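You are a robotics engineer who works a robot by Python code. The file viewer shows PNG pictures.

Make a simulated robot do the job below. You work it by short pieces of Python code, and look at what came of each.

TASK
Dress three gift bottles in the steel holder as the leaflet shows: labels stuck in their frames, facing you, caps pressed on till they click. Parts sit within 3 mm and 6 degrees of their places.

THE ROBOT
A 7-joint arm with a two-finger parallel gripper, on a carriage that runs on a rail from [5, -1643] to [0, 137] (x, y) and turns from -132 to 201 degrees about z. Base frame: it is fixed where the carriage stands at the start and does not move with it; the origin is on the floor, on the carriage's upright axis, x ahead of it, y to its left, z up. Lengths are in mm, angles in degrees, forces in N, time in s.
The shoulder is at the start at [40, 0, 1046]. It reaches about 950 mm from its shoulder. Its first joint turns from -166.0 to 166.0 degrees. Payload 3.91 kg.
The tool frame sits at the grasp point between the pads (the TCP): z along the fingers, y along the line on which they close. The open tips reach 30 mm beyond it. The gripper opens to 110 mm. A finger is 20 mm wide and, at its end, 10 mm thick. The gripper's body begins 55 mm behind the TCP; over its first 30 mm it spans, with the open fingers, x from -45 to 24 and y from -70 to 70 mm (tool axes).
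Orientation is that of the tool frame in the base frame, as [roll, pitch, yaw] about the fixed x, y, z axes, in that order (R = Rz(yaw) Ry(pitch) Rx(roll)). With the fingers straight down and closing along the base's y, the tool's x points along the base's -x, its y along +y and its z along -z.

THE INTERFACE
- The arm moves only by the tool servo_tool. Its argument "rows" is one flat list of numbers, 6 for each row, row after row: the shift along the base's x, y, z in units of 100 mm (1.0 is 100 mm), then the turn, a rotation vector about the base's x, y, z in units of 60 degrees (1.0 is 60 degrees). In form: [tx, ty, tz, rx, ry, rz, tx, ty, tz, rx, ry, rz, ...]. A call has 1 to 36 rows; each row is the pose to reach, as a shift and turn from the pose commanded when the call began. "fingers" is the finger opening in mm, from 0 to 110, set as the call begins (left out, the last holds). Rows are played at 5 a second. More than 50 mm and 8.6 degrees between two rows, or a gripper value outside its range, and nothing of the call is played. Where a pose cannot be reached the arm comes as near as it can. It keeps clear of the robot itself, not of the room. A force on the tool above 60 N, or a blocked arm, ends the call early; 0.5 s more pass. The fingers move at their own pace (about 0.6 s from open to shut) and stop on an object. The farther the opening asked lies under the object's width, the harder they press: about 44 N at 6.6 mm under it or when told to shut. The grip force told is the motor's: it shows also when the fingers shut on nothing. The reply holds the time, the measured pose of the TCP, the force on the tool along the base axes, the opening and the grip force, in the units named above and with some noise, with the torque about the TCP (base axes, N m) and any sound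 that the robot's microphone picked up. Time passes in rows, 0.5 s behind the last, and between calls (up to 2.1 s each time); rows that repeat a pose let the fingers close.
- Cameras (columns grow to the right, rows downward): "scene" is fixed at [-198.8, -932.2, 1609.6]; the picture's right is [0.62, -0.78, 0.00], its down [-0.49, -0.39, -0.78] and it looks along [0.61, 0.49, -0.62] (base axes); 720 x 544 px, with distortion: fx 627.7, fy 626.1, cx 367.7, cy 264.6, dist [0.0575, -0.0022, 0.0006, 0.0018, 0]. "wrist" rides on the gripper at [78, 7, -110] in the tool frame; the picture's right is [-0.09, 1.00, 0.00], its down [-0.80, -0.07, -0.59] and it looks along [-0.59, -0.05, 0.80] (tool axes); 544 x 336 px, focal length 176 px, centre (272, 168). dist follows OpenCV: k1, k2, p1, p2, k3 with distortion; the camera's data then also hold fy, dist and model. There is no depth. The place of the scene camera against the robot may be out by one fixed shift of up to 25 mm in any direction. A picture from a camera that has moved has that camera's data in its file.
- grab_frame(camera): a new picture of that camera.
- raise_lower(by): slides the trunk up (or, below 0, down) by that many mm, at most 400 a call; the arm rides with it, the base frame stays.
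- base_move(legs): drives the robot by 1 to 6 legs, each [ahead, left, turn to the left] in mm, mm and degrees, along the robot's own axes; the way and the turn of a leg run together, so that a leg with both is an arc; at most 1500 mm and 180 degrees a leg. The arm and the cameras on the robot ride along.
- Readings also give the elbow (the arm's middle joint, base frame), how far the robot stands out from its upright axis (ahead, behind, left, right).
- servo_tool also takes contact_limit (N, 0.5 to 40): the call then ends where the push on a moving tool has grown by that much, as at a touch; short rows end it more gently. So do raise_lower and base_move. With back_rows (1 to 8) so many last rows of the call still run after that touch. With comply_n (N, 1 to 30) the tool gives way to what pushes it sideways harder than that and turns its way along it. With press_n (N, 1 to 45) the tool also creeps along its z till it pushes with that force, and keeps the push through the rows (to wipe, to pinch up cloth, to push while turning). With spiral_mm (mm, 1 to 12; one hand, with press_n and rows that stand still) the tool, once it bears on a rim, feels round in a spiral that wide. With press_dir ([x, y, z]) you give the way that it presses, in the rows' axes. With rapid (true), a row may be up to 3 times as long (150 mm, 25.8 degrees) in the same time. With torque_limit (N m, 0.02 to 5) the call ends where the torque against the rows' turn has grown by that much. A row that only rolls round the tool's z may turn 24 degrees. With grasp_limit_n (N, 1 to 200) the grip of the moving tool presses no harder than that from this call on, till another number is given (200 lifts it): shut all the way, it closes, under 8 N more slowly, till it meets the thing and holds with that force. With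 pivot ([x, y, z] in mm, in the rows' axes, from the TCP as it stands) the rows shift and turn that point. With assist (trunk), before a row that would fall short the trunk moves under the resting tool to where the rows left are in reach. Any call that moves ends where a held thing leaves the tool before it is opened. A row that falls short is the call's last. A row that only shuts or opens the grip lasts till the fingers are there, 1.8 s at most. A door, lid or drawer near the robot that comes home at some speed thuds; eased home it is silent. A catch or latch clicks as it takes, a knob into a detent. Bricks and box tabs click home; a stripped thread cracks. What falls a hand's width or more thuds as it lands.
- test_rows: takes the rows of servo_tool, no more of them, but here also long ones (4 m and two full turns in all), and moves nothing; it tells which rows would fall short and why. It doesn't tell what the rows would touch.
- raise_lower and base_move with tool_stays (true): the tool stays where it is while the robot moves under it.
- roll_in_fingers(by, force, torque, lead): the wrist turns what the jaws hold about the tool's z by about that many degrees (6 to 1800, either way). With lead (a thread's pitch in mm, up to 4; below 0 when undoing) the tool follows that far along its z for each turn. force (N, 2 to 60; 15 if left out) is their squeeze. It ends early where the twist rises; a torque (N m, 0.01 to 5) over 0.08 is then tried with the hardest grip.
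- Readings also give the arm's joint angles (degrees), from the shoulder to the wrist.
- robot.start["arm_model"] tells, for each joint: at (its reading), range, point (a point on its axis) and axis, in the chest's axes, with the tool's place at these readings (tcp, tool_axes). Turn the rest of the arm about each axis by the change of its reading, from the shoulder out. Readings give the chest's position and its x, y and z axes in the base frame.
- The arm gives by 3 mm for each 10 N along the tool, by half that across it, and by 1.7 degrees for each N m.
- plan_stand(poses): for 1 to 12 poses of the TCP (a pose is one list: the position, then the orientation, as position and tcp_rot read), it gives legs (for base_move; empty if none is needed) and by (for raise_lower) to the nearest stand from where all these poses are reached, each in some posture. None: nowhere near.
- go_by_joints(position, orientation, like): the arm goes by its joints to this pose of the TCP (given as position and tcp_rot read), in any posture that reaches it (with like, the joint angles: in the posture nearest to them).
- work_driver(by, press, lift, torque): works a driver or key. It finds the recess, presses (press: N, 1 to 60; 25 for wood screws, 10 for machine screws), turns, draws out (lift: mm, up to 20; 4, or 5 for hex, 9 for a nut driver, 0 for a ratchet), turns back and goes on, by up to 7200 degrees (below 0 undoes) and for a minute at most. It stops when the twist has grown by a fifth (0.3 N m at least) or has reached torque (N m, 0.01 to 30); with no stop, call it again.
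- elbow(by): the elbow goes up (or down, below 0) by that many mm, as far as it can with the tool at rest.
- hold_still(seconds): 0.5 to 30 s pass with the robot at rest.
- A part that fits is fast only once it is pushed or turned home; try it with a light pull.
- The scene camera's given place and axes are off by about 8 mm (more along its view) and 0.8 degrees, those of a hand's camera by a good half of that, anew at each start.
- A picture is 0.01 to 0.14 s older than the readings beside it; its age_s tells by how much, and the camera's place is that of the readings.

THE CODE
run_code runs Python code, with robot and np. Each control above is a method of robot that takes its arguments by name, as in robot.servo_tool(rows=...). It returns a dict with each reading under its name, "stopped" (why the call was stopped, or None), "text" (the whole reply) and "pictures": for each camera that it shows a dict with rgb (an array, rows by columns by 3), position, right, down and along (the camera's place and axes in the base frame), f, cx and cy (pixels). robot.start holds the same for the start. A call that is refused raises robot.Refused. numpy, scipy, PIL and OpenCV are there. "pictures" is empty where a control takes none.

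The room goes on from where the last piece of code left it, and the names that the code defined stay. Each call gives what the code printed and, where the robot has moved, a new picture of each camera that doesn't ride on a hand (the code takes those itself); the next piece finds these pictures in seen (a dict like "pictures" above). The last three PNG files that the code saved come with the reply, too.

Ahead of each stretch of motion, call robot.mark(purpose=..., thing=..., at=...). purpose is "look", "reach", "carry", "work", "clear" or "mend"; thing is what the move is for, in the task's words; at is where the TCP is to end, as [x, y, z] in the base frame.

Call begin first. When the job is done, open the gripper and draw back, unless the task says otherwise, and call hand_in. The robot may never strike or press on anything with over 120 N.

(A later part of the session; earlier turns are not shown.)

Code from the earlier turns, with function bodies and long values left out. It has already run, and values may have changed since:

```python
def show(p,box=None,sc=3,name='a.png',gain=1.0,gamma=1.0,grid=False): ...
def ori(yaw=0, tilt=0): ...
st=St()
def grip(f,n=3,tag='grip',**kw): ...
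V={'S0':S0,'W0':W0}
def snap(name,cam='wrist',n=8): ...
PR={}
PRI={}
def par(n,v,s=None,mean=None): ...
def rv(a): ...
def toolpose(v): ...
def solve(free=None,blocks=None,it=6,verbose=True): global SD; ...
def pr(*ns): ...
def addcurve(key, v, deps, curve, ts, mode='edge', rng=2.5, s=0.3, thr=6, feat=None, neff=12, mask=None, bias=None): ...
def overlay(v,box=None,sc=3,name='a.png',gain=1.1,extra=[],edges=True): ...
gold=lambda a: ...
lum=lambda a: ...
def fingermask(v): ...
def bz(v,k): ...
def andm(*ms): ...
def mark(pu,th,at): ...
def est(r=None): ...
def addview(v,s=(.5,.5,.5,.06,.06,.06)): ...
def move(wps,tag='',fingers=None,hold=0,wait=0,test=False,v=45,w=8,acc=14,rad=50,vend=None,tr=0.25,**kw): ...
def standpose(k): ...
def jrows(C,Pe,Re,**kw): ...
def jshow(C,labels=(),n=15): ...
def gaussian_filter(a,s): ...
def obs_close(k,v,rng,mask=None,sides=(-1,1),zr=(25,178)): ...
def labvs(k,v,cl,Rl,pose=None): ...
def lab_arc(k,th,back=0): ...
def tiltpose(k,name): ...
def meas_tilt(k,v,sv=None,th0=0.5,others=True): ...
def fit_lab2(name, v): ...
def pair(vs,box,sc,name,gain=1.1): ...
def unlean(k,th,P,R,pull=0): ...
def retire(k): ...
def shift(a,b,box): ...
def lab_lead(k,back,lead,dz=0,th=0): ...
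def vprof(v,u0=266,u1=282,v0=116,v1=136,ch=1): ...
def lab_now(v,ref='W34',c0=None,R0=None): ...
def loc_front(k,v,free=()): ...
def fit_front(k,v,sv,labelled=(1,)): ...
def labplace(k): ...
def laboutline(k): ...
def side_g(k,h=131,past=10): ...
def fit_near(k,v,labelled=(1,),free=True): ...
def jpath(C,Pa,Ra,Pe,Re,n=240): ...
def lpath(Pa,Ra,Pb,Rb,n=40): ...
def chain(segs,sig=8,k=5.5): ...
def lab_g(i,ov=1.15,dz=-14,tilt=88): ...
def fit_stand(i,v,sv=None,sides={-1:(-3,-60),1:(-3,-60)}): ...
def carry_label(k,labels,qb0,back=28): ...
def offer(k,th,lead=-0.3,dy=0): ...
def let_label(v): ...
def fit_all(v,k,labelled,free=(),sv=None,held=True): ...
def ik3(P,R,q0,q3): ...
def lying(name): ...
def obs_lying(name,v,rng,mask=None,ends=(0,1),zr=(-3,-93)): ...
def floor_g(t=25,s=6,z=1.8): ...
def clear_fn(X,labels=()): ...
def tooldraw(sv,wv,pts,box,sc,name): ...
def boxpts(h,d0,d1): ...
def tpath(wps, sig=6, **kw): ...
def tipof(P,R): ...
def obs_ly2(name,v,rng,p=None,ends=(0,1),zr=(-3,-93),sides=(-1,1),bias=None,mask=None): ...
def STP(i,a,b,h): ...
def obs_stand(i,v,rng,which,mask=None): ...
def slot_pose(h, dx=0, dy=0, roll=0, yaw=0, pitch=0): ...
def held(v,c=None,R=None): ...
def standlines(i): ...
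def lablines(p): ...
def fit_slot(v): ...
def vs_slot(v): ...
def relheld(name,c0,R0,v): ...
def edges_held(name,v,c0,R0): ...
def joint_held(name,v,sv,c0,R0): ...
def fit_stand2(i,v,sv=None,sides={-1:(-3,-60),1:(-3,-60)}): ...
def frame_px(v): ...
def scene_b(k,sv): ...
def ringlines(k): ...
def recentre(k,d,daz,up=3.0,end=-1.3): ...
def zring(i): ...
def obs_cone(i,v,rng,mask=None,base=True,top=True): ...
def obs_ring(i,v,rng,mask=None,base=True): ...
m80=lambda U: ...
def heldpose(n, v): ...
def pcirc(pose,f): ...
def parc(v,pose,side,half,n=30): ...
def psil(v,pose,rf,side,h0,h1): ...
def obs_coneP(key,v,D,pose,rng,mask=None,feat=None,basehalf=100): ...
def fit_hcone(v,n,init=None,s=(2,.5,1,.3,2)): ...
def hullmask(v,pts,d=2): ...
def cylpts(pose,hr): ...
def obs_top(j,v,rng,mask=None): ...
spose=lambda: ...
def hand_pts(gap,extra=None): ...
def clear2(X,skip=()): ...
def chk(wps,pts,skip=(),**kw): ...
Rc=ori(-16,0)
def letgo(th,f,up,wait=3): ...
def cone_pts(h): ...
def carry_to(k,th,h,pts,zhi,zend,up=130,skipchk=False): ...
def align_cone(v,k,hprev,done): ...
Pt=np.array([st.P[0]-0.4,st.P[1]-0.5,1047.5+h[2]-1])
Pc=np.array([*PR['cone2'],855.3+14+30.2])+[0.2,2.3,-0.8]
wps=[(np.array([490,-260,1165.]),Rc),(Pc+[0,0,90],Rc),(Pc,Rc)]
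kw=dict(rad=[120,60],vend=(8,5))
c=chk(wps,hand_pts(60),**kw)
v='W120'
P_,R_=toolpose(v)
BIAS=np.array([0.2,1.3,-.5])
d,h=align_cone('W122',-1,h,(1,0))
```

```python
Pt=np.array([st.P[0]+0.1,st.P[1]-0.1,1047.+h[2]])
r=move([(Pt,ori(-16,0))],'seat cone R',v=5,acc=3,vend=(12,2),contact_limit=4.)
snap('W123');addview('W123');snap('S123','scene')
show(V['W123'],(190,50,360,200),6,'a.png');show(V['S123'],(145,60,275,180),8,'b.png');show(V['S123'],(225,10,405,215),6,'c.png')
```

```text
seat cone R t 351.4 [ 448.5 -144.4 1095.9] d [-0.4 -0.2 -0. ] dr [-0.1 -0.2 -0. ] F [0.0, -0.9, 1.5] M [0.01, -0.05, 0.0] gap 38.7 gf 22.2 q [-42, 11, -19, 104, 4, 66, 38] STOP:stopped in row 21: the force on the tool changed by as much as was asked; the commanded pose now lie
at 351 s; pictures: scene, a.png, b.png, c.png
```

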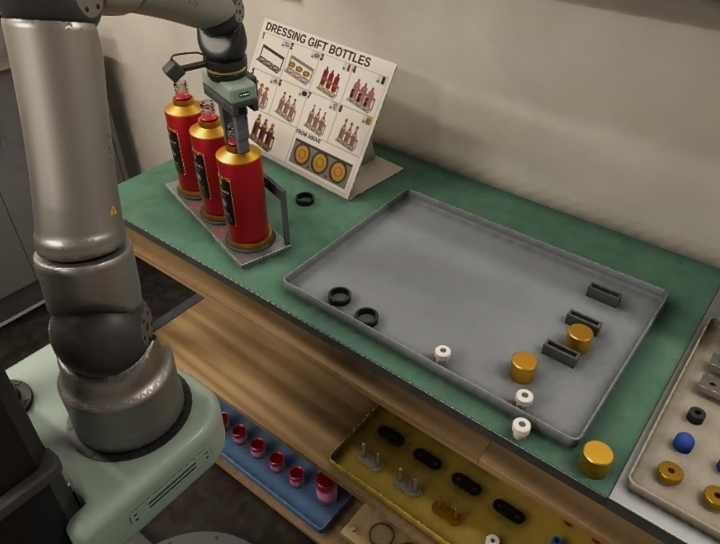

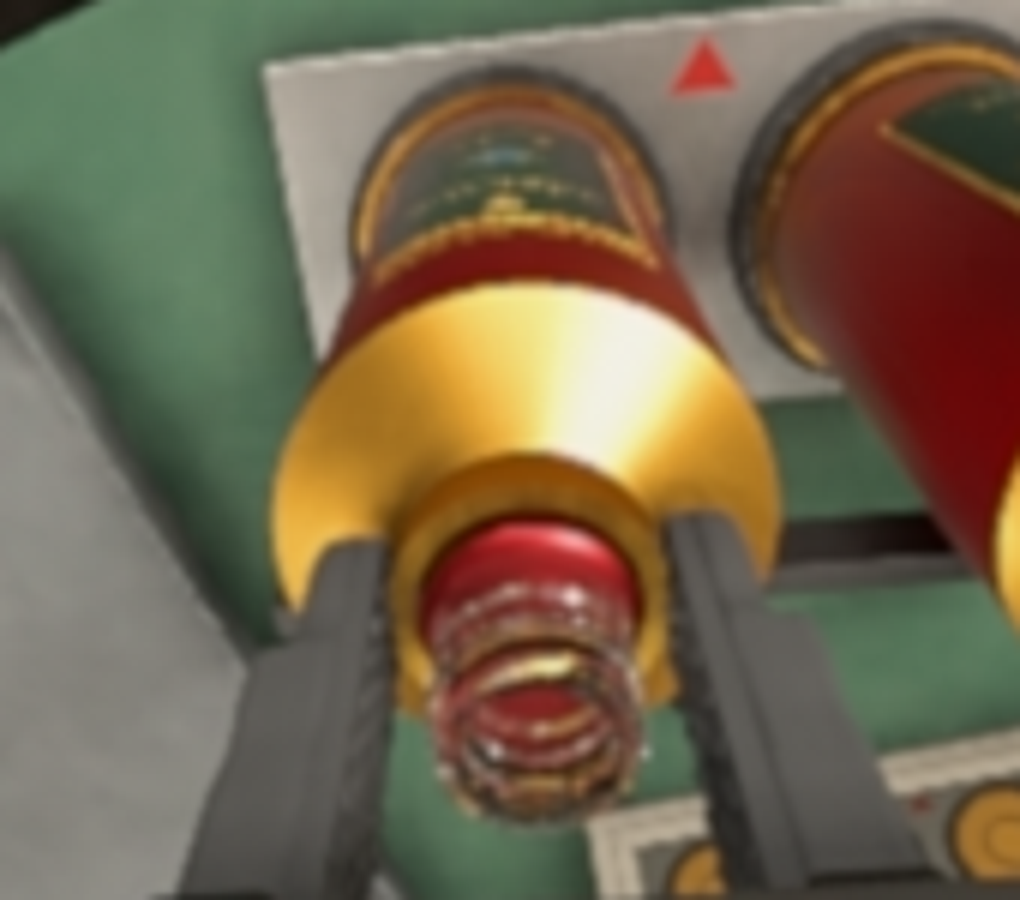

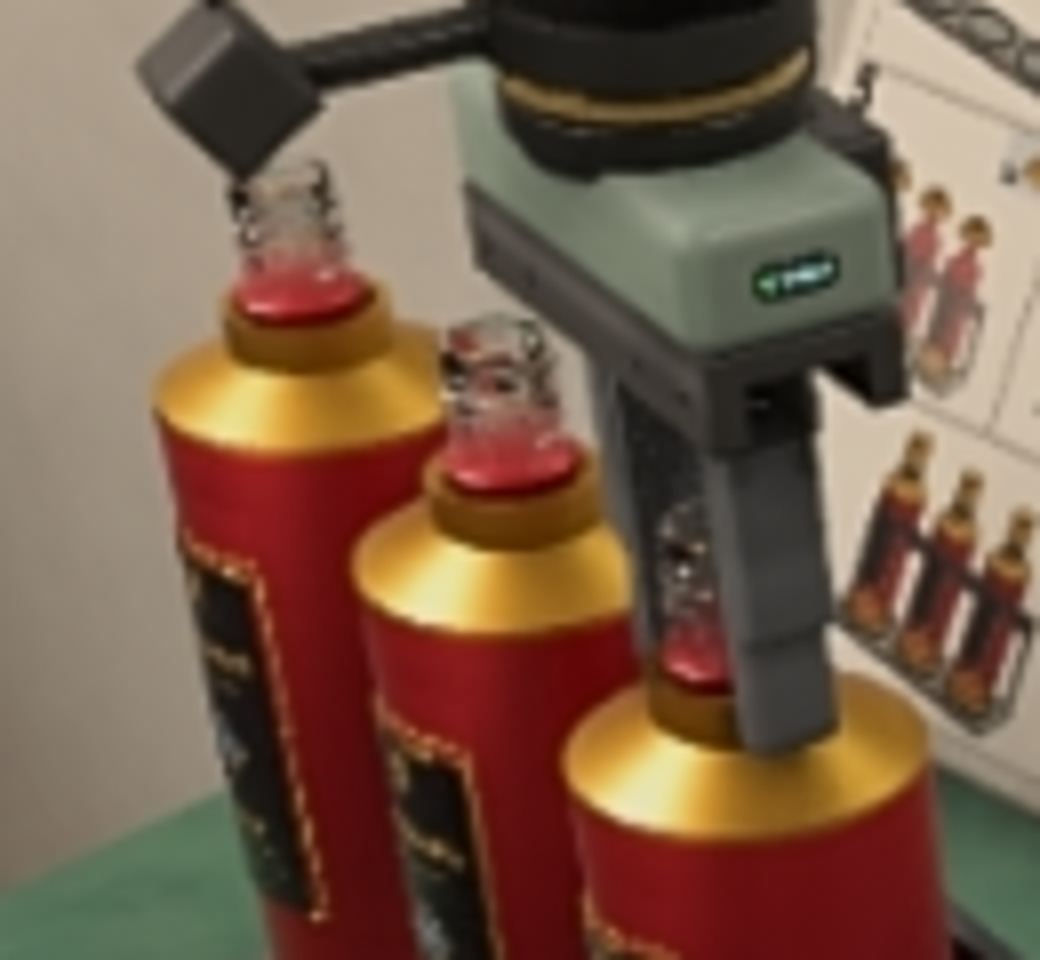

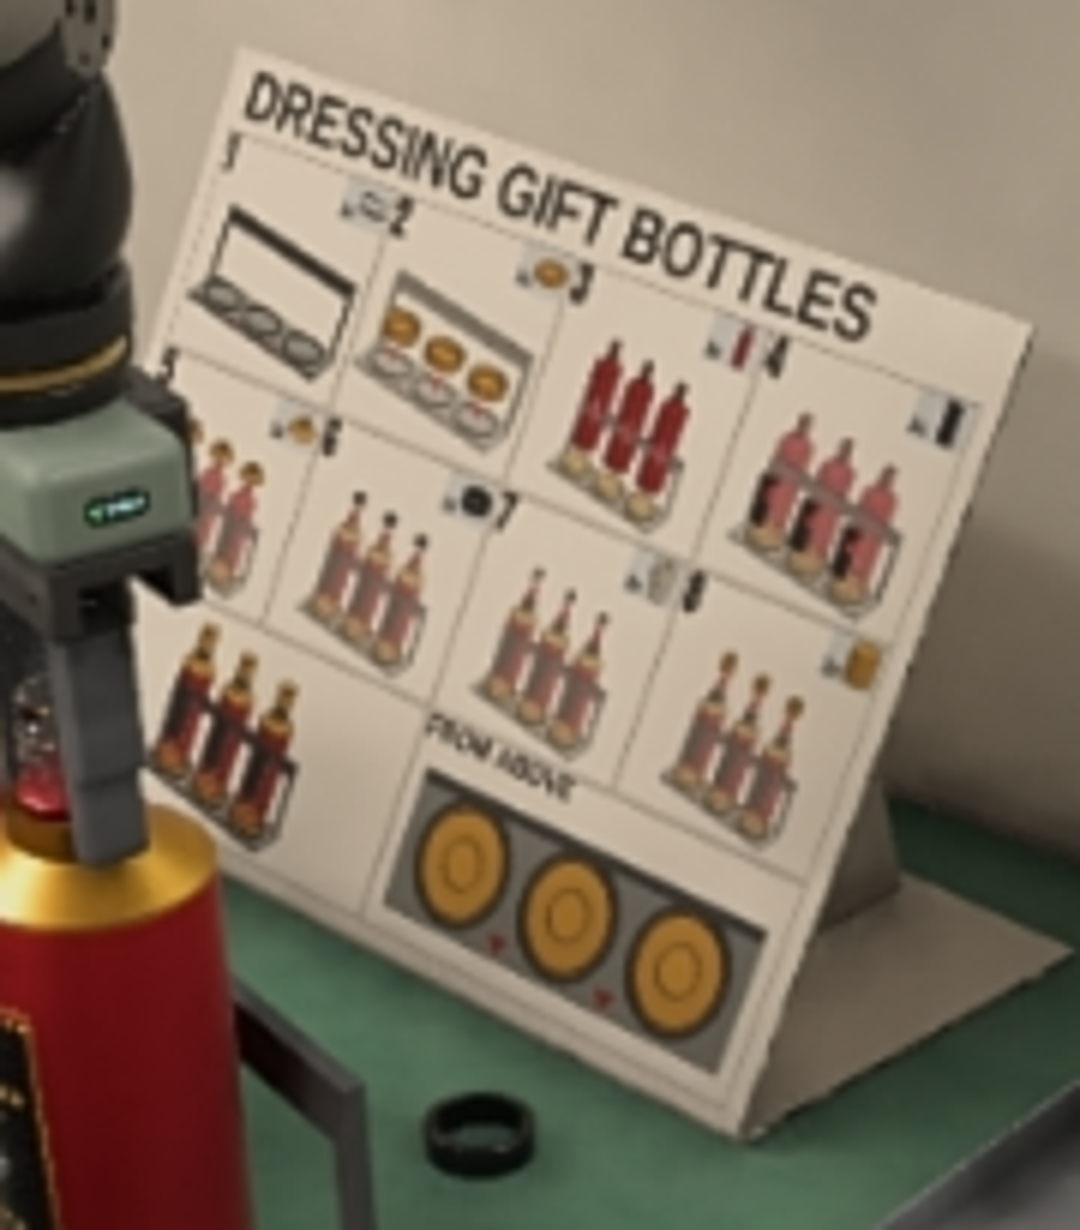

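```python
letgo('gold shoulder cone',56,64)
snap('W124');addview('W124',(1,1,1,.1,.1,.1))
Rc=ori(-8,0)
Pc=np.array([*PR['rg0'],855.3+3+30.2])+[0.2,1.8,-0.8]
wps=[(np.array([440,-290,1162.]),ori(-13,0)),(Pc+[0,-10,150],Rc),(Pc+[0,0,50],Rc),(Pc,Rc)]
kw=dict(rad=[80,70,30],vend=(8,5))
wps=[(np.array([436,-330,1162.]),ori(-12,0)),(Pc+[0,0,110],Rc),(Pc,Rc)];kw=dict(rad=[110,60],vend=(8,5))
c=chk(wps,hand_pts(56),**kw);assert c>15
mark('reach','black ring',Pc)
r=move(wps,'at rg0',**kw)
snap('W125');addview('W125',(1,1,1,.1,.1,.1))
v='W125'
for rng in(3,1.8):
    for i in(0,1): obs_ring(i,v,rng)
    solve(free=['v_'+v],verbose=False)
print((PR['v_'+v]-PRI['v_'+v][0]).round(2));P_,R_=toolpose(v);print('ring in tool',R_.T@(np.r_[PR['rg0'],855.3]-P_))
overlay(v,(150,70,350,200),7,'a.png');show(V['W124'],(200,50,450,180),5,'b.png')
```

```text
clear t 353.6 [ 448.3 -145.4 1159.9] d [-0.6 -1.2 -0.1] dr [-0.1 -0.2 -0. ] F [-0.3, 0.4, -0.5] M [-0.03, 0.01, -0.01] gap 55.9 gf 0.1 q [-41, 8, -18, 96, 3, 76, 39]  
15 rows {'b-1': (np.float64(23.0), [448.0, -158.0, 1160.0]), 'b0': (np.float64(60.0), [449.0, -144.0, 1160.0]), 'b1': (np.float64(167.0), [449.0, -144.0, 1160.0]), 'rail': (np.float64(104.0), [429.0, -393.0, 932.0])}
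at rg0 t 357.0 [ 429.5 -392.8  887.9] d [0.6 0.  0.2] dr [-0.1  0.2 -0.3] F [0.5, -0.5, 0.6] M [-0.02, 0.0, -0.01] gap 55.9 gf 0.0 q [-14, 24, -26, 127, 19, 32, -18]  
[ 0.7  -1.46  0.99  0.04  0.06 -0.06]
ring in tool [ 1.25862623 -0.52366308 33.62907586]
at 357 s; pictures: scene, a.png, b.png
```

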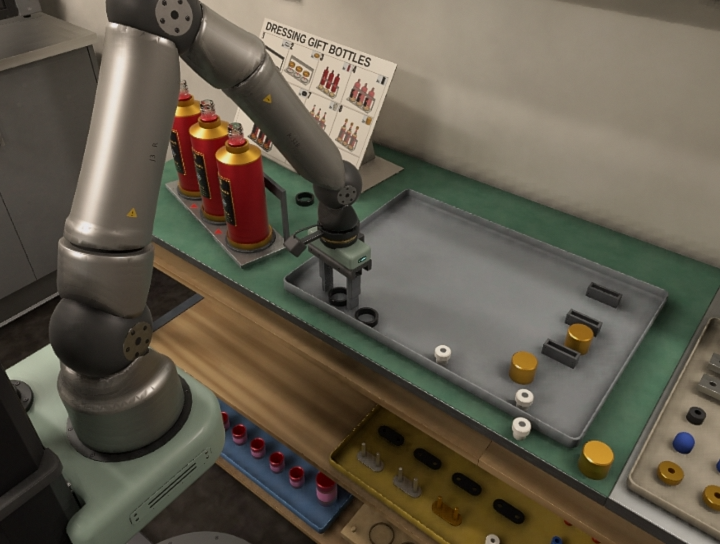

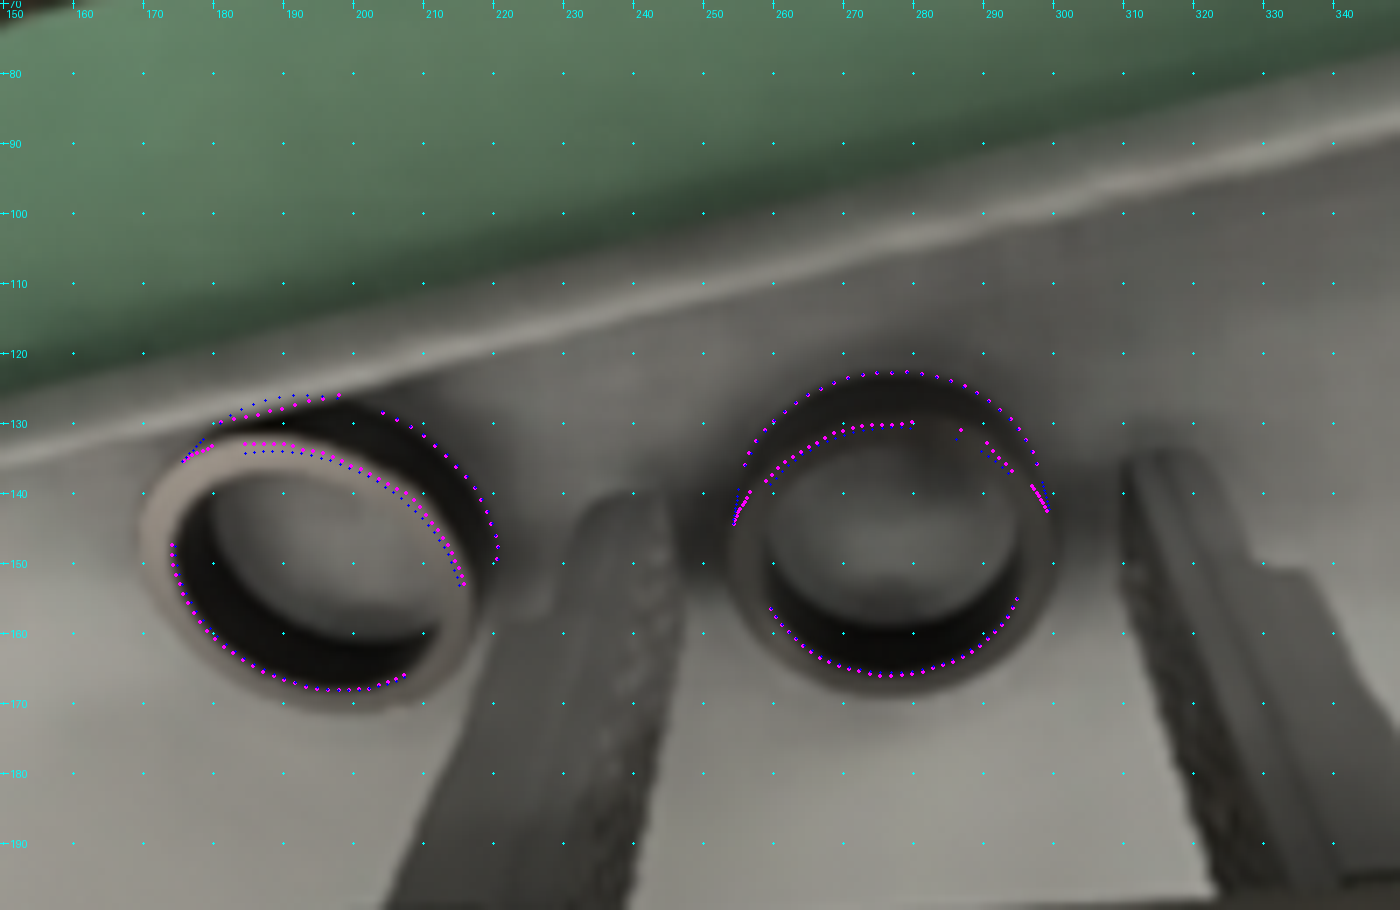

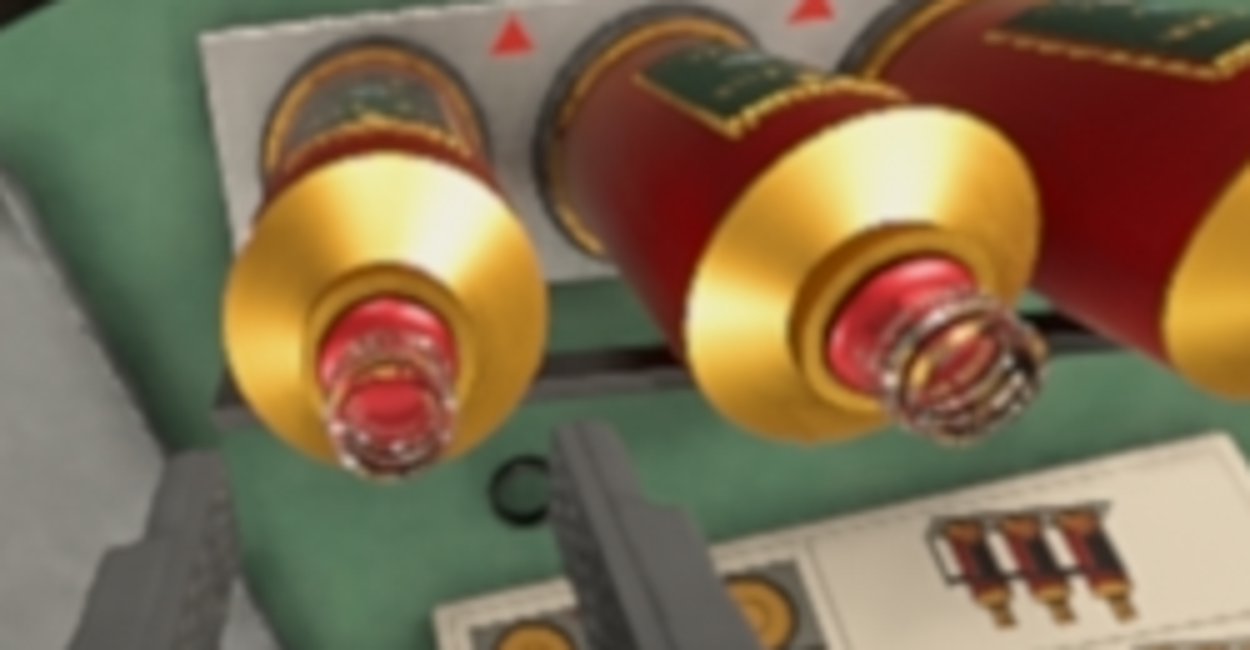

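```python
r=grip(0,5,grasp_limit_n=20)
snap('W126');addview('W126',(1,1,1,.1,.1,.1))
def obs_ringP(key,v,D,pose,rng,mask=None):
    m=andm(fingermask(v),mask,lambda U:U[:,0]>-1);G=lambda:PR['rgd'];D=D+['rgd']
    addcurve(key+'base',v,D,pcirc(pose,lambda:(.2,G()[0]+G()[1])),parc(v,pose,'near',60),'edge',rng,feat=lum,mask=m,neff=6,thr=3)
    addcurve(key+'inn',v,D,pcirc(pose,lambda:(G()[2],G()[0]-G()[1])),parc(v,pose,'near',50),'edge',min(rng,1.5),feat=lum,mask=m,neff=5,thr=3)
    addcurve(key+'inb',v,D,pcirc(pose,lambda:(.2,G()[0]-G()[1])),parc(v,pose,'far',60),'edge',rng,feat=lum,mask=m,neff=5,thr=3)
    addcurve(key+'inf',v,D,pcirc(pose,lambda:(G()[2],G()[0]-G()[1])),parc(v,pose,'far',60),'edge',min(rng,1.5),feat=lum,mask=m,neff=5,thr=3)
    addcurve(key+'outf',v,D,pcirc(pose,lambda:(G()[2],G()[0]+G()[1])),parc(v,pose,'far',55),'edge',min(rng,1.5),feat=lum,mask=m,neff=5,thr=3)
def fit_hring(v,n,init,s=(2,.5,.7,.3,.7)):
    par(n,init,s)
    for rng in(2.5,1.5):
        obs_ringP(n,v,[n],lambda:heldpose(n,v),rng);solve(free=[n],verbose=False)
    pr(n)
fit_hring('W126','hr126',[1.2,0,33.5,0,0])
overlay('W126',(230,105,330,190),10,'a.png')
# seated cones from the views after each release
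def conepose(k):
    def f():
        c,_=standpose(k)();p=PR['kc%d'%k];return c+p[:3],rv(np.r_[p[3:5],0])
    return f
def obs_seated(k,v,rng,mask=None,collar=True,top=241):
    pose=conepose(k);D=['kc%d'%k,'sb%d'%k,'H','hbz','coned','conec'];key='kc%d'%k
    neck=hullmask(v,cylpts(standpose(k),[(212,15.5),(241,13.5),(top,15)]),1);m=andm(fingermask(v),mask,neck);cd=lambda:PR['coned'];cc=lambda:PR['conec']
    addcurve(key+'base',v,D,pcirc(pose,lambda:(.5,cd()[0])),parc(v,pose,'near',125,50),'edge',rng,feat=gold,mask=m,bias=bz(v,'gold'),neff=10)
    if collar: addcurve(key+'cb',v,D,pcirc(pose,lambda:(cc()[1],cd()[2]+cc()[0])),parc(v,pose,'near',50),'edge',rng,feat=lambda a:a[...,1],mask=m,neff=4)
for k in(-1,0,1): par('kc%d'%k,[0,0,184.6,0,0],[.4,.4,.7,.5,.5])
for rng in(2.5,1.5):
    for v,ks,bare in(('W114',(1,),(0,)),('W119',(1,0),(-1,)),('W124',(0,-1),()),('W117',(1,),()),('W122',(0,),())):
        hm=hullmask(v,cylpts(lambda:heldpose('hk'+v[1:],v),[(0,40.5),(22,21)])) if 'hk'+v[1:] in PR else None
        for k in ks: obs_seated(k,v,rng,hm)
        for k in bare: obs_top(k,v,rng)
    solve(free=['v_W114','v_W119','v_W124','v_W117','v_W122','kc1','kc0','kc-1'],verbose=False)
pr('kc1','kc0','kc-1');print([(PR['v_'+v]-PRI['v_'+v][0]).round(1) for v in('W114','W119','W124')])
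overlay('W124',(200,50,450,180),5,'b.png',extra=cylpts(standpose(-1),[(212,15.2),(240.5,12.5)])+cylpts(standpose(0),[(212,15.2),(240.5,12.5)]))
```

```text
grip t 358.9 [ 429.5 -392.8  887.9] d [0.5 0.  0.2] dr [-0.1  0.2 -0.2] F [0.6, -0.2, 0.0] M [-0.02, 0.01, 0.01] gap 39.8 gf 16.9 q [-14, 24, -26, 127, 19, 32, -18]  ['mean force: [0.11, 0.05, 0.08]']
hr126 [ 1.51  0.02 32.51 -0.04  0.02] +- [0.27 0.11 0.41 0.28 0.41]
kc1 [ -0.12   0.14 186.39   0.03   0.28] +- [0.17 0.15 0.38 0.31 0.35]
kc0 [ -0.23  -0.17 185.9    0.44  -0.01] +- [0.17 0.16 0.44 0.32 0.35]
kc-1 [  0.18   0.29 185.76   0.09   0.01] +- [0.27 0.26 0.56 0.44 0.44]
[array([-0.1, -1.7,  0.8, -0.1,  0. ,  0. ]), array([ 0.6, -1.9,  1. , -0.1, -0. ,  0.1]), array([ 0.4, -0.2, -1.5,  0. , -0. , -0. ])]
at 359 s; pictures: scene, a.png, b.png
```

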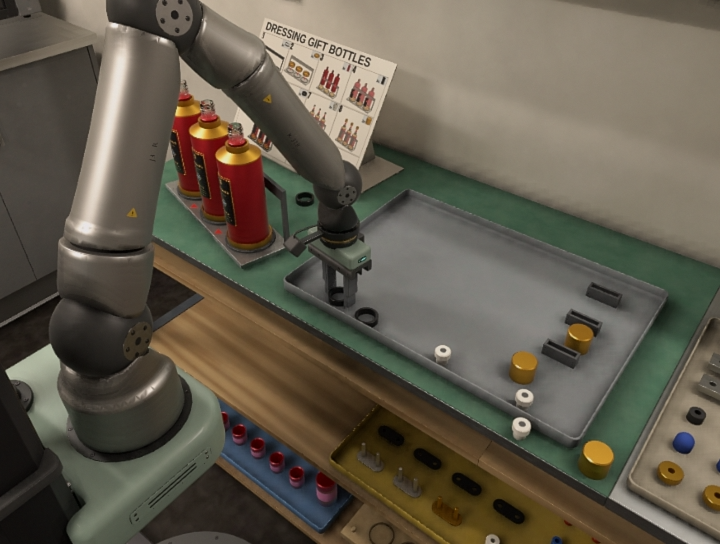

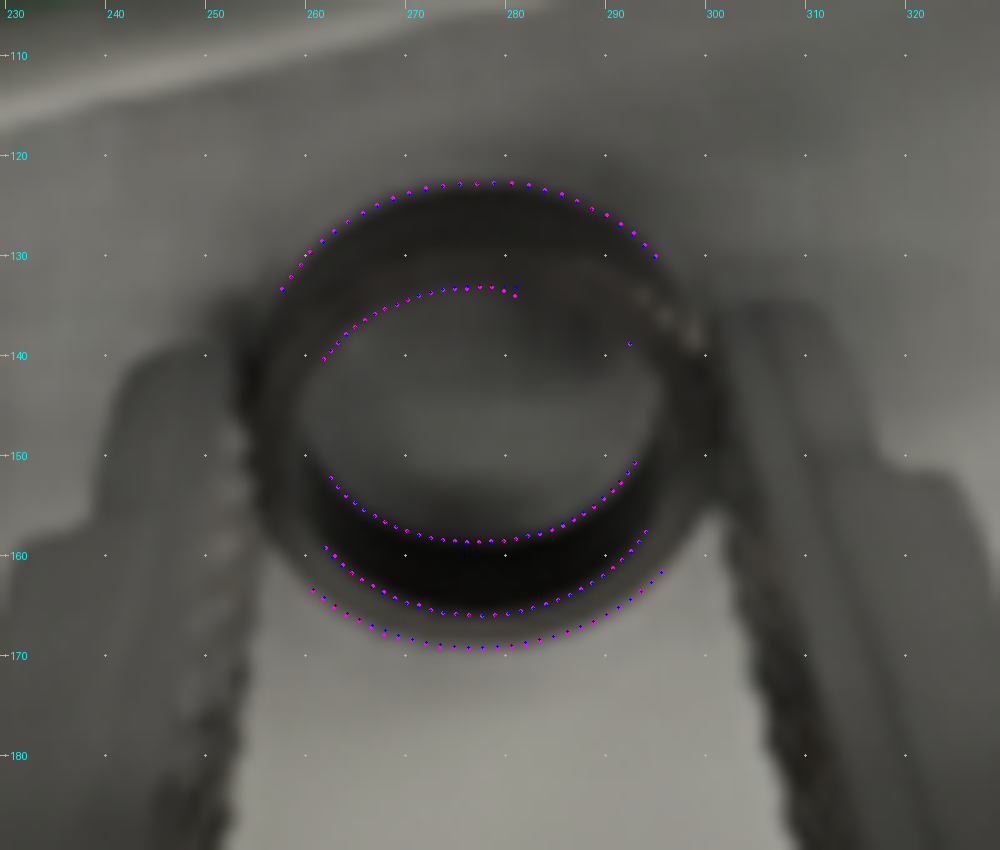

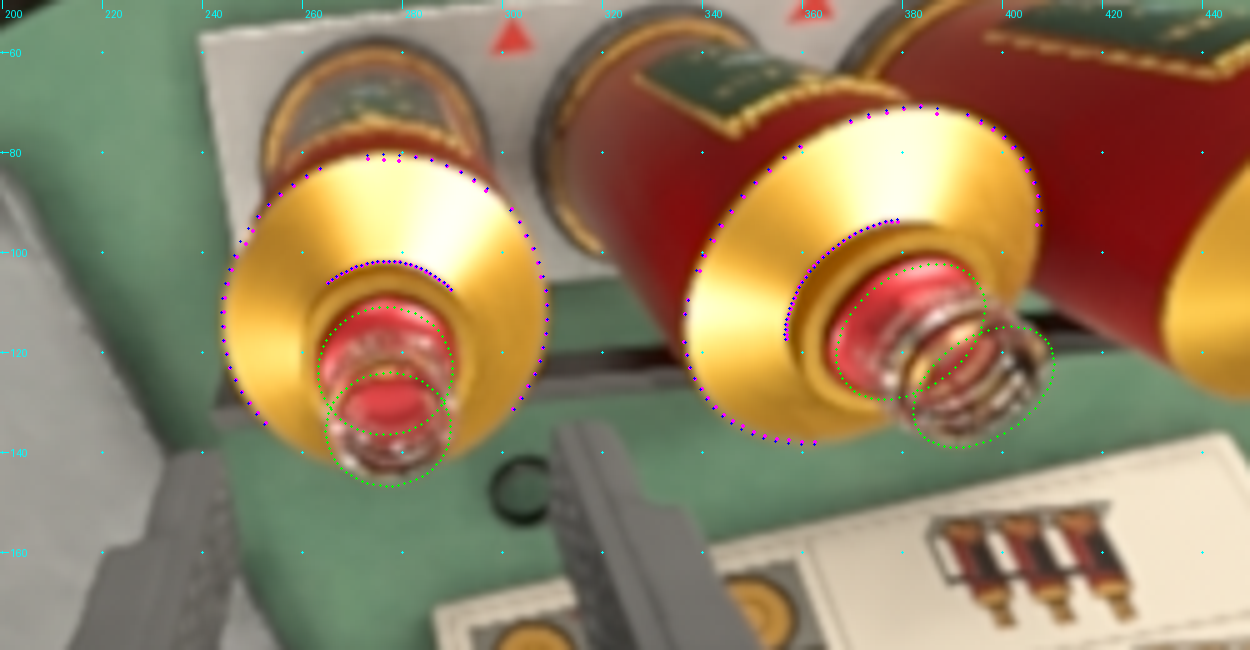

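```python
par('nk',[211.5,15.0,240,12.5],[2,1,2,1])
def obs_seated(k,v,rng,mask=None,collar=True,top=241,bead=True,ntop=True):
    pose=conepose(k);D=['kc%d'%k,'sb%d'%k,'H','hbz','coned','conec'];key='kc%d'%k
    neck=hullmask(v,cylpts(standpose(k),[(212,15.5),(241,13.5),(top,15)]),1);m0=andm(fingermask(v),mask,lambda U:U[:,0]>-1);m=andm(m0,neck);cd=lambda:PR['coned'];cc=lambda:PR['conec']
    addcurve(key+'base',v,D,pcirc(pose,lambda:(.5,cd()[0])),parc(v,pose,'near',125,50),'edge',rng,feat=lambda a:a[...,1],mask=m,bias='b_kc',neff=10)
    if collar: addcurve(key+'cb',v,D,pcirc(pose,lambda:(cc()[1],cd()[2]+cc()[0])),parc(v,pose,'near',50),'edge',rng,feat=lambda a:a[...,1],mask=m,neff=4,bias='b_kcb')
    bp_=standpose(k);Dn=['sb%d'%k,'H','hbz','nk'];N=lambda:PR['nk']
    if bead: addcurve(key+'bead',v,Dn,pcirc(bp_,lambda:(N()[0],N()[1])),parc(v,bp_,'near',75),'edge',min(rng,2),feat=lambda a:a[...,0]-2*a[...,1]+a[...,2],mask=m0,neff=6)
    if ntop: addcurve(key+'ntop',v,Dn,pcirc(bp_,lambda:(N()[2],N()[3])),parc(v,bp_,'far',60),'edge',min(rng,2),feat=lambda a:a[...,0]-a[...,1],mask=m0,neff=4,thr=3)
def addview2(v,zo=1.0):
    m=np.r_[est()-V[v]['read'][0],0,0,0]+[-.2,-1.3,zo,0,0,0];par('v_'+v,m,(1,1,.45,.06,.06,.08))
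vs=['W112','W114','W117','W119','W122','W124']
for v in vs:
    if not V[v].get('rebased'):
        m=PRI['v_'+v][0]+[-.2,-1.3,1.0,0,0,0];par('v_'+v,PR['v_'+v],(1,1,.45,.06,.06,.08),mean=m);V[v]['rebased']=1
for rng in(2.5,1.5):
    for v,ks in(('W114',(1,)),('W119',(1,0)),('W124',(0,-1)),('W117',(1,)),('W122',(0,))):
        hm=hullmask(v,cylpts(lambda:heldpose('hk'+v[1:],v),[(0,40.5),(22,21)])) if 'hk'+v[1:] in PR else None
        for k in ks: obs_seated(k,v,rng,hm)
    solve(free=['v_'+v for v in vs]+['kc1','kc0','kc-1','nk','b_kc','b_kcb'],verbose=False)
pr('kc1','kc0','kc-1','nk','b_kc','b_kcb');print([(PR['v_'+v]-PRI['v_'+v][0]).round(1) for v in vs])
overlay('W124',(230,60,420,160),7,'a.png');overlay('W119',(230,60,420,160),7,'b.png')
```

```text
kc1 [  0.43   0.12 185.55   0.05   0.22] +- [0.16 0.13 0.38 0.32 0.4 ]
kc0 [ -0.07  -0.09 185.43   0.39   0.14] +- [0.15 0.12 0.36 0.3  0.38]
kc-1 [  0.08  -0.37 185.28   0.07  -0.08] +- [0.22 0.18 0.54 0.44 0.45]
nk [209.29  15.95 239.37  12.81] +- [0.4  0.12 0.53 0.32]
b_kc [0.] +- [0.06]
b_kcb [-0.28] +- [0.09]
[array([-0.5,  0.2, -0.4,  0. ,  0. ,  0. ]), array([ 0.3, -0.6,  0.5,  0. ,  0. , -0.1]), array([ 0.3, -0.9,  0.2, -0. ,  0. ,  0. ]), array([ 0.9, -0.9,  0.1, -0. , -0. ,  0. ]), array([-0.3, -0.1, -0.1,  0. ,  0. , -0.1]), array([ 0. ,  0.4, -0.6, -0. , -0. , -0. ])]
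at 359 s; pictures: a.png, b.png
```

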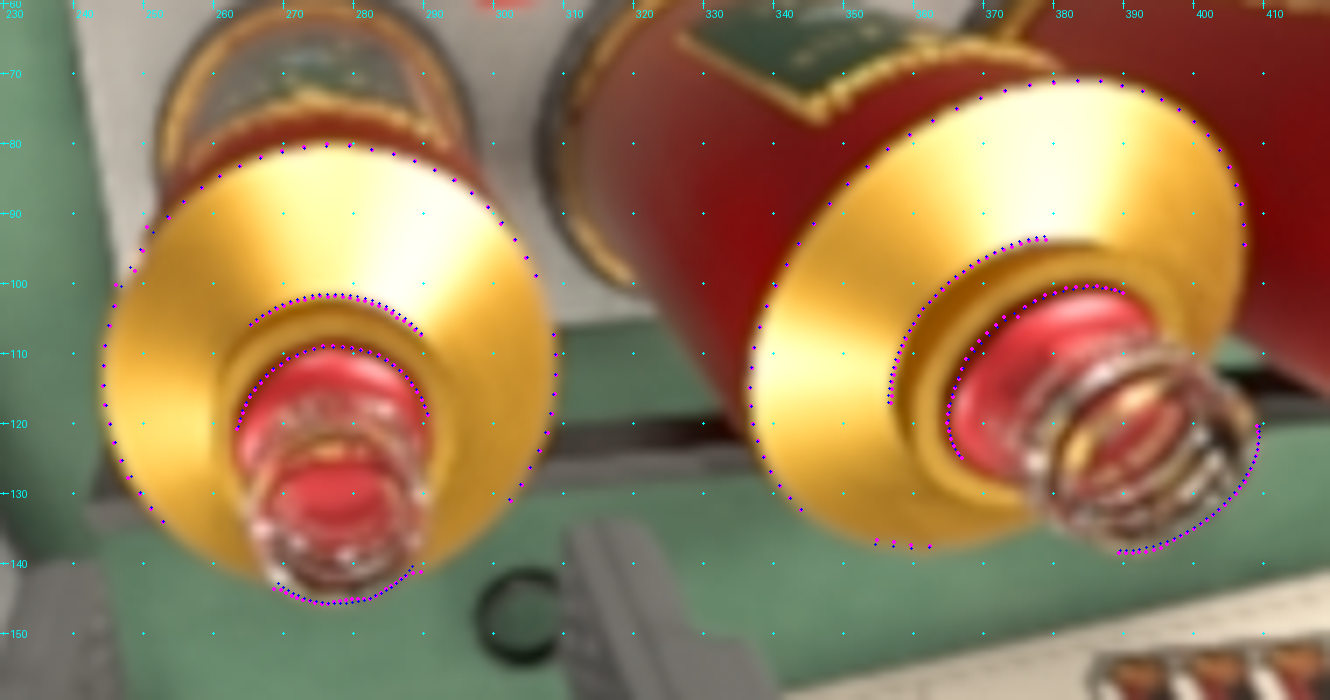

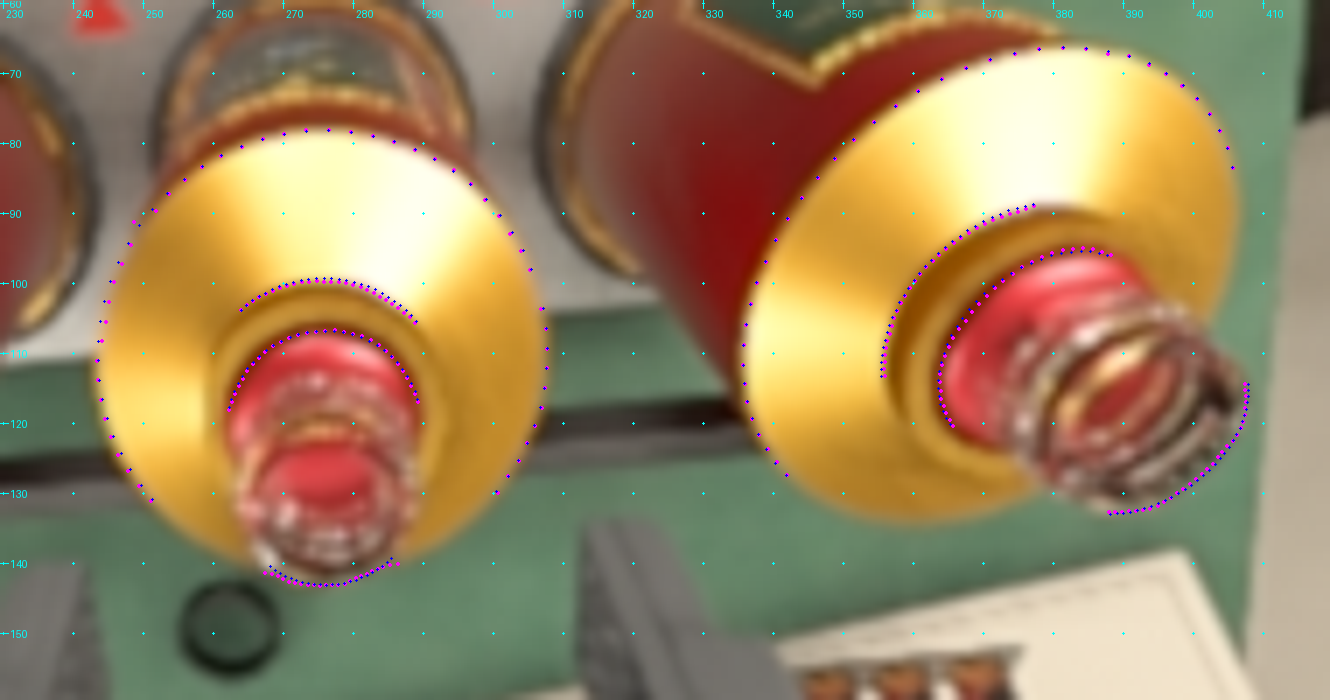

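```python
def ring_pts(h,r=20.5): return [[h[0]+r*np.cos(a),h[1]+r*np.sin(a),h[2]] for a in np.arange(0,6.28,.4)]
def carry_to(k,th,h,pts,zhi,zend,up=130,via=None,rad=(70,90),yv=-290):
    c=standpose(k)()[0];Rp=ori(-16,0);Pe=np.array([c[0],c[1],zhi])+BIAS*[1,1,0]-(Rp@h[:3])*[1,1,0]
    a=st.P.copy()
    if via is None:
        via=a+(Pe-a)*np.clip((yv-a[1])/(Pe[1]-a[1]),.12,.8);via[2]=zhi+4
    wps=[a+[0,0,up],(np.array(via,float),Rp),(Pe,Rp)];kw=dict(rad=list(rad),vend=(5,6))
    cl=chk(wps,pts,**kw);assert cl>15
    mark('carry',th,[Pe[0],Pe[1],zend]);r=move(wps,'over %d'%k,**kw);assert not r['stopped'];return r
def align_ring(v,k,hprev):
    snap(v);addview2(v);n='hr'+v[1:];fit_hring(v,n,hprev,s=(.7,.3,.4,.2,.5))
    hm=hullmask(v,cylpts(lambda:heldpose(n,v),[(0,20.2),(12,20.2)]))
    for rng in(3,1.5):
        for j in(1,0,-1):
            if abs(j-k)<2: obs_seated(j,v,rng,hm,bead=j not in RINGED,collar=True)
        solve(free=['v_'+v],verbose=False)
    print('view',(PR['v_'+v]-PRI['v_'+v][0]).round(2),SD['v_'+v].round(2))
    Ck,Rk=heldpose(n,v);c=standpose(k)()[0];print('ring-bottle',(Ck-c).round(2),Rk[:,2].round(3),'cmd',st.P.round(2),'est',est().round(2))
    overlay(v,(150,55,410,180),5,'a.png')
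    sv='S'+v[1:];snap(sv,'scene');overlay(sv,(145,50,275,180),7,'b.png',extra=cylpts(standpose(k),[(211,15.2),(239.5,12.6)])+cylpts(lambda:(Ck,Rk),[(0,20),(12,20)]))
    return Ck-c,PR[n]
RINGED=set()
h=PR['hr126'];BIAS=np.array([0.,0.8,0])
r=carry_to(1,'black ring',h,hand_pts(41,ring_pts(h)),1107+22+h[2],866.3+207+h[2],up=170,yv=-300)
d,h=align_ring('W127',1,h)
```

```text
19 rows {'b-1': (np.float64(24.0), [479.0, -116.0, 1164.0]), 'b0': (np.float64(22.0), [500.0, 2.0, 1162.0]), 'b1': (np.float64(22.0), [513.0, 77.0, 1162.0]), 'rail': (np.float64(104.0), [429.0, -393.0, 888.0])}
over 1 t 363.0 [ 512.7   76.6 1162.4] d [-0.5  0.   0.9] dr [-0.   0.   0.2] F [-0.6, -0.9, -0.4] M [0.01, -0.02, -0.01] gap 39.8 gf 16.4 q [-48, 40, -14, 49, 9, 92, 53]  
hr127 [ 1.56 -0.   32.34 -0.05 -0.32] +- [0.2  0.11 0.3  0.19 0.35]
view [ 0.63 -0.27 -0.79  0.03 -0.01  0.03] [0.14 0.15 0.23 0.06 0.06 0.06]
ring-bottle [ -0.14  -0.73 263.95] [-0.006  0.     1.   ] cmd [ 513.13   76.55 1161.73] est [ 512.74   76.58 1162.39]
at 363 s; pictures: scene, a.png, b.png
```

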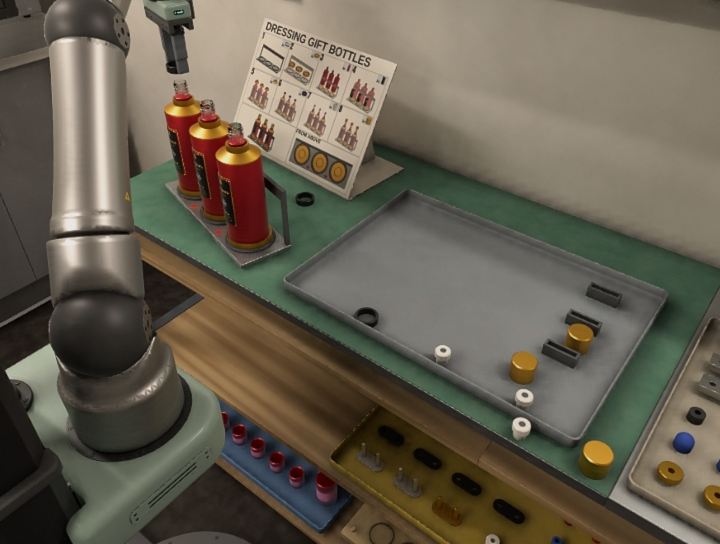

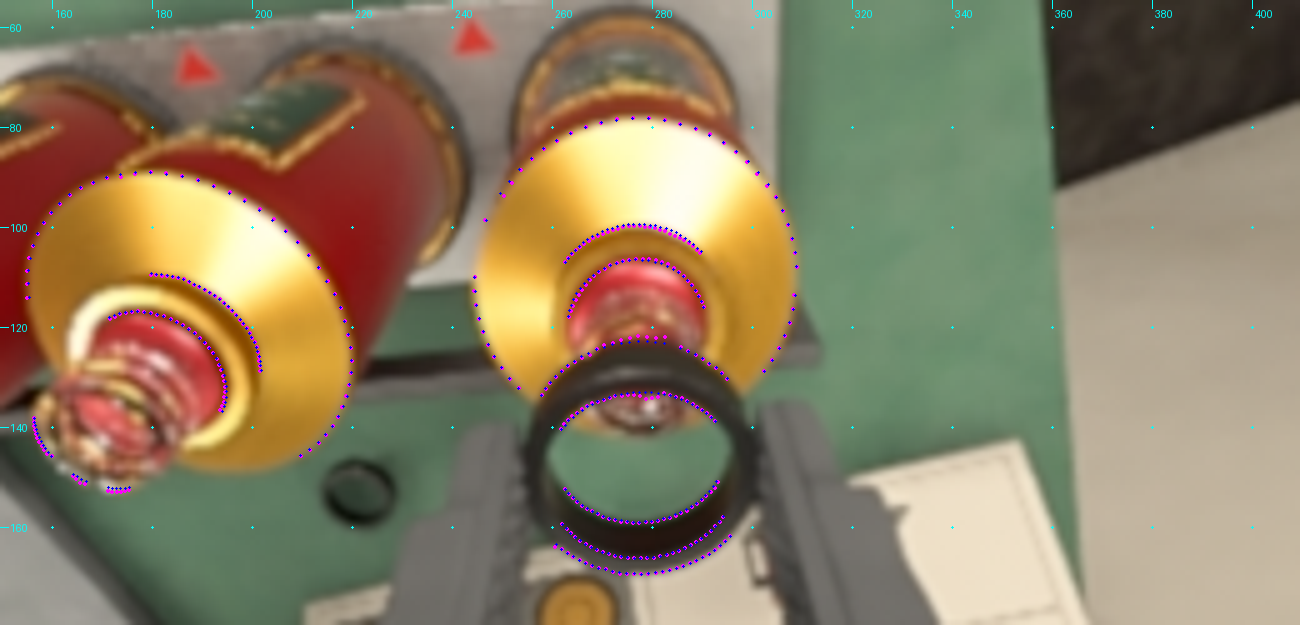

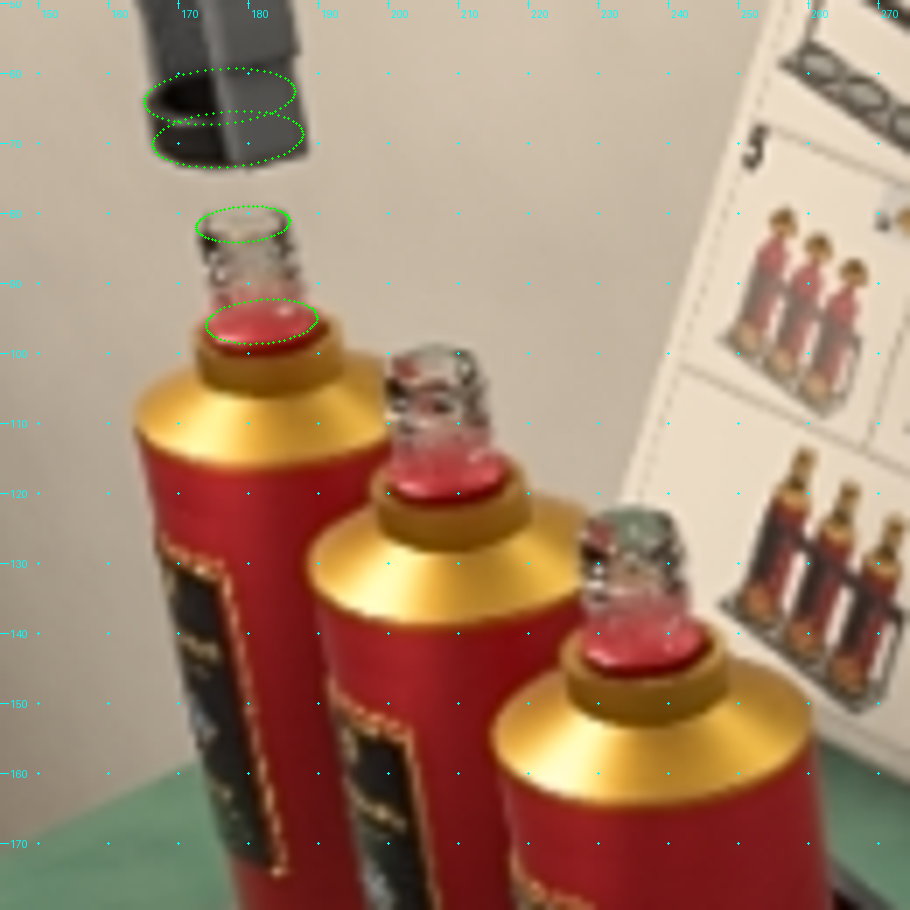

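```python
Pt=np.array([st.P[0]+0.1,st.P[1]+0.3,866.3+207.4+h[2]-4])
r=move([(Pt,ori(-16,0))],'seat ring L',v=5,acc=3,vend=(14,2),contact_limit=3.5)
snap('W128');addview2('W128');snap('S128','scene')
show(V['W128'],(210,70,350,200),7,'a.png');show(V['S128'],(145,60,275,180),8,'b.png');print(866.3+207.4+h[2])
```

```text
seat ring L t 366.2 [ 512.9   75.9 1112.5] d [-0.3 -0.8  0. ] dr [-0.   0.   0.2] F [0.1, 0.4, 0.6] M [0.02, 0.01, 0.02] gap 39.8 gf 16.4 q [-48, 39, -14, 58, 9, 84, 52] STOP:stopped in row 14: the force on the tool changed by as much as was asked; the commanded pose now lie 
1106.043828443964
at 366 s; pictures: scene, a.png, b.png
```

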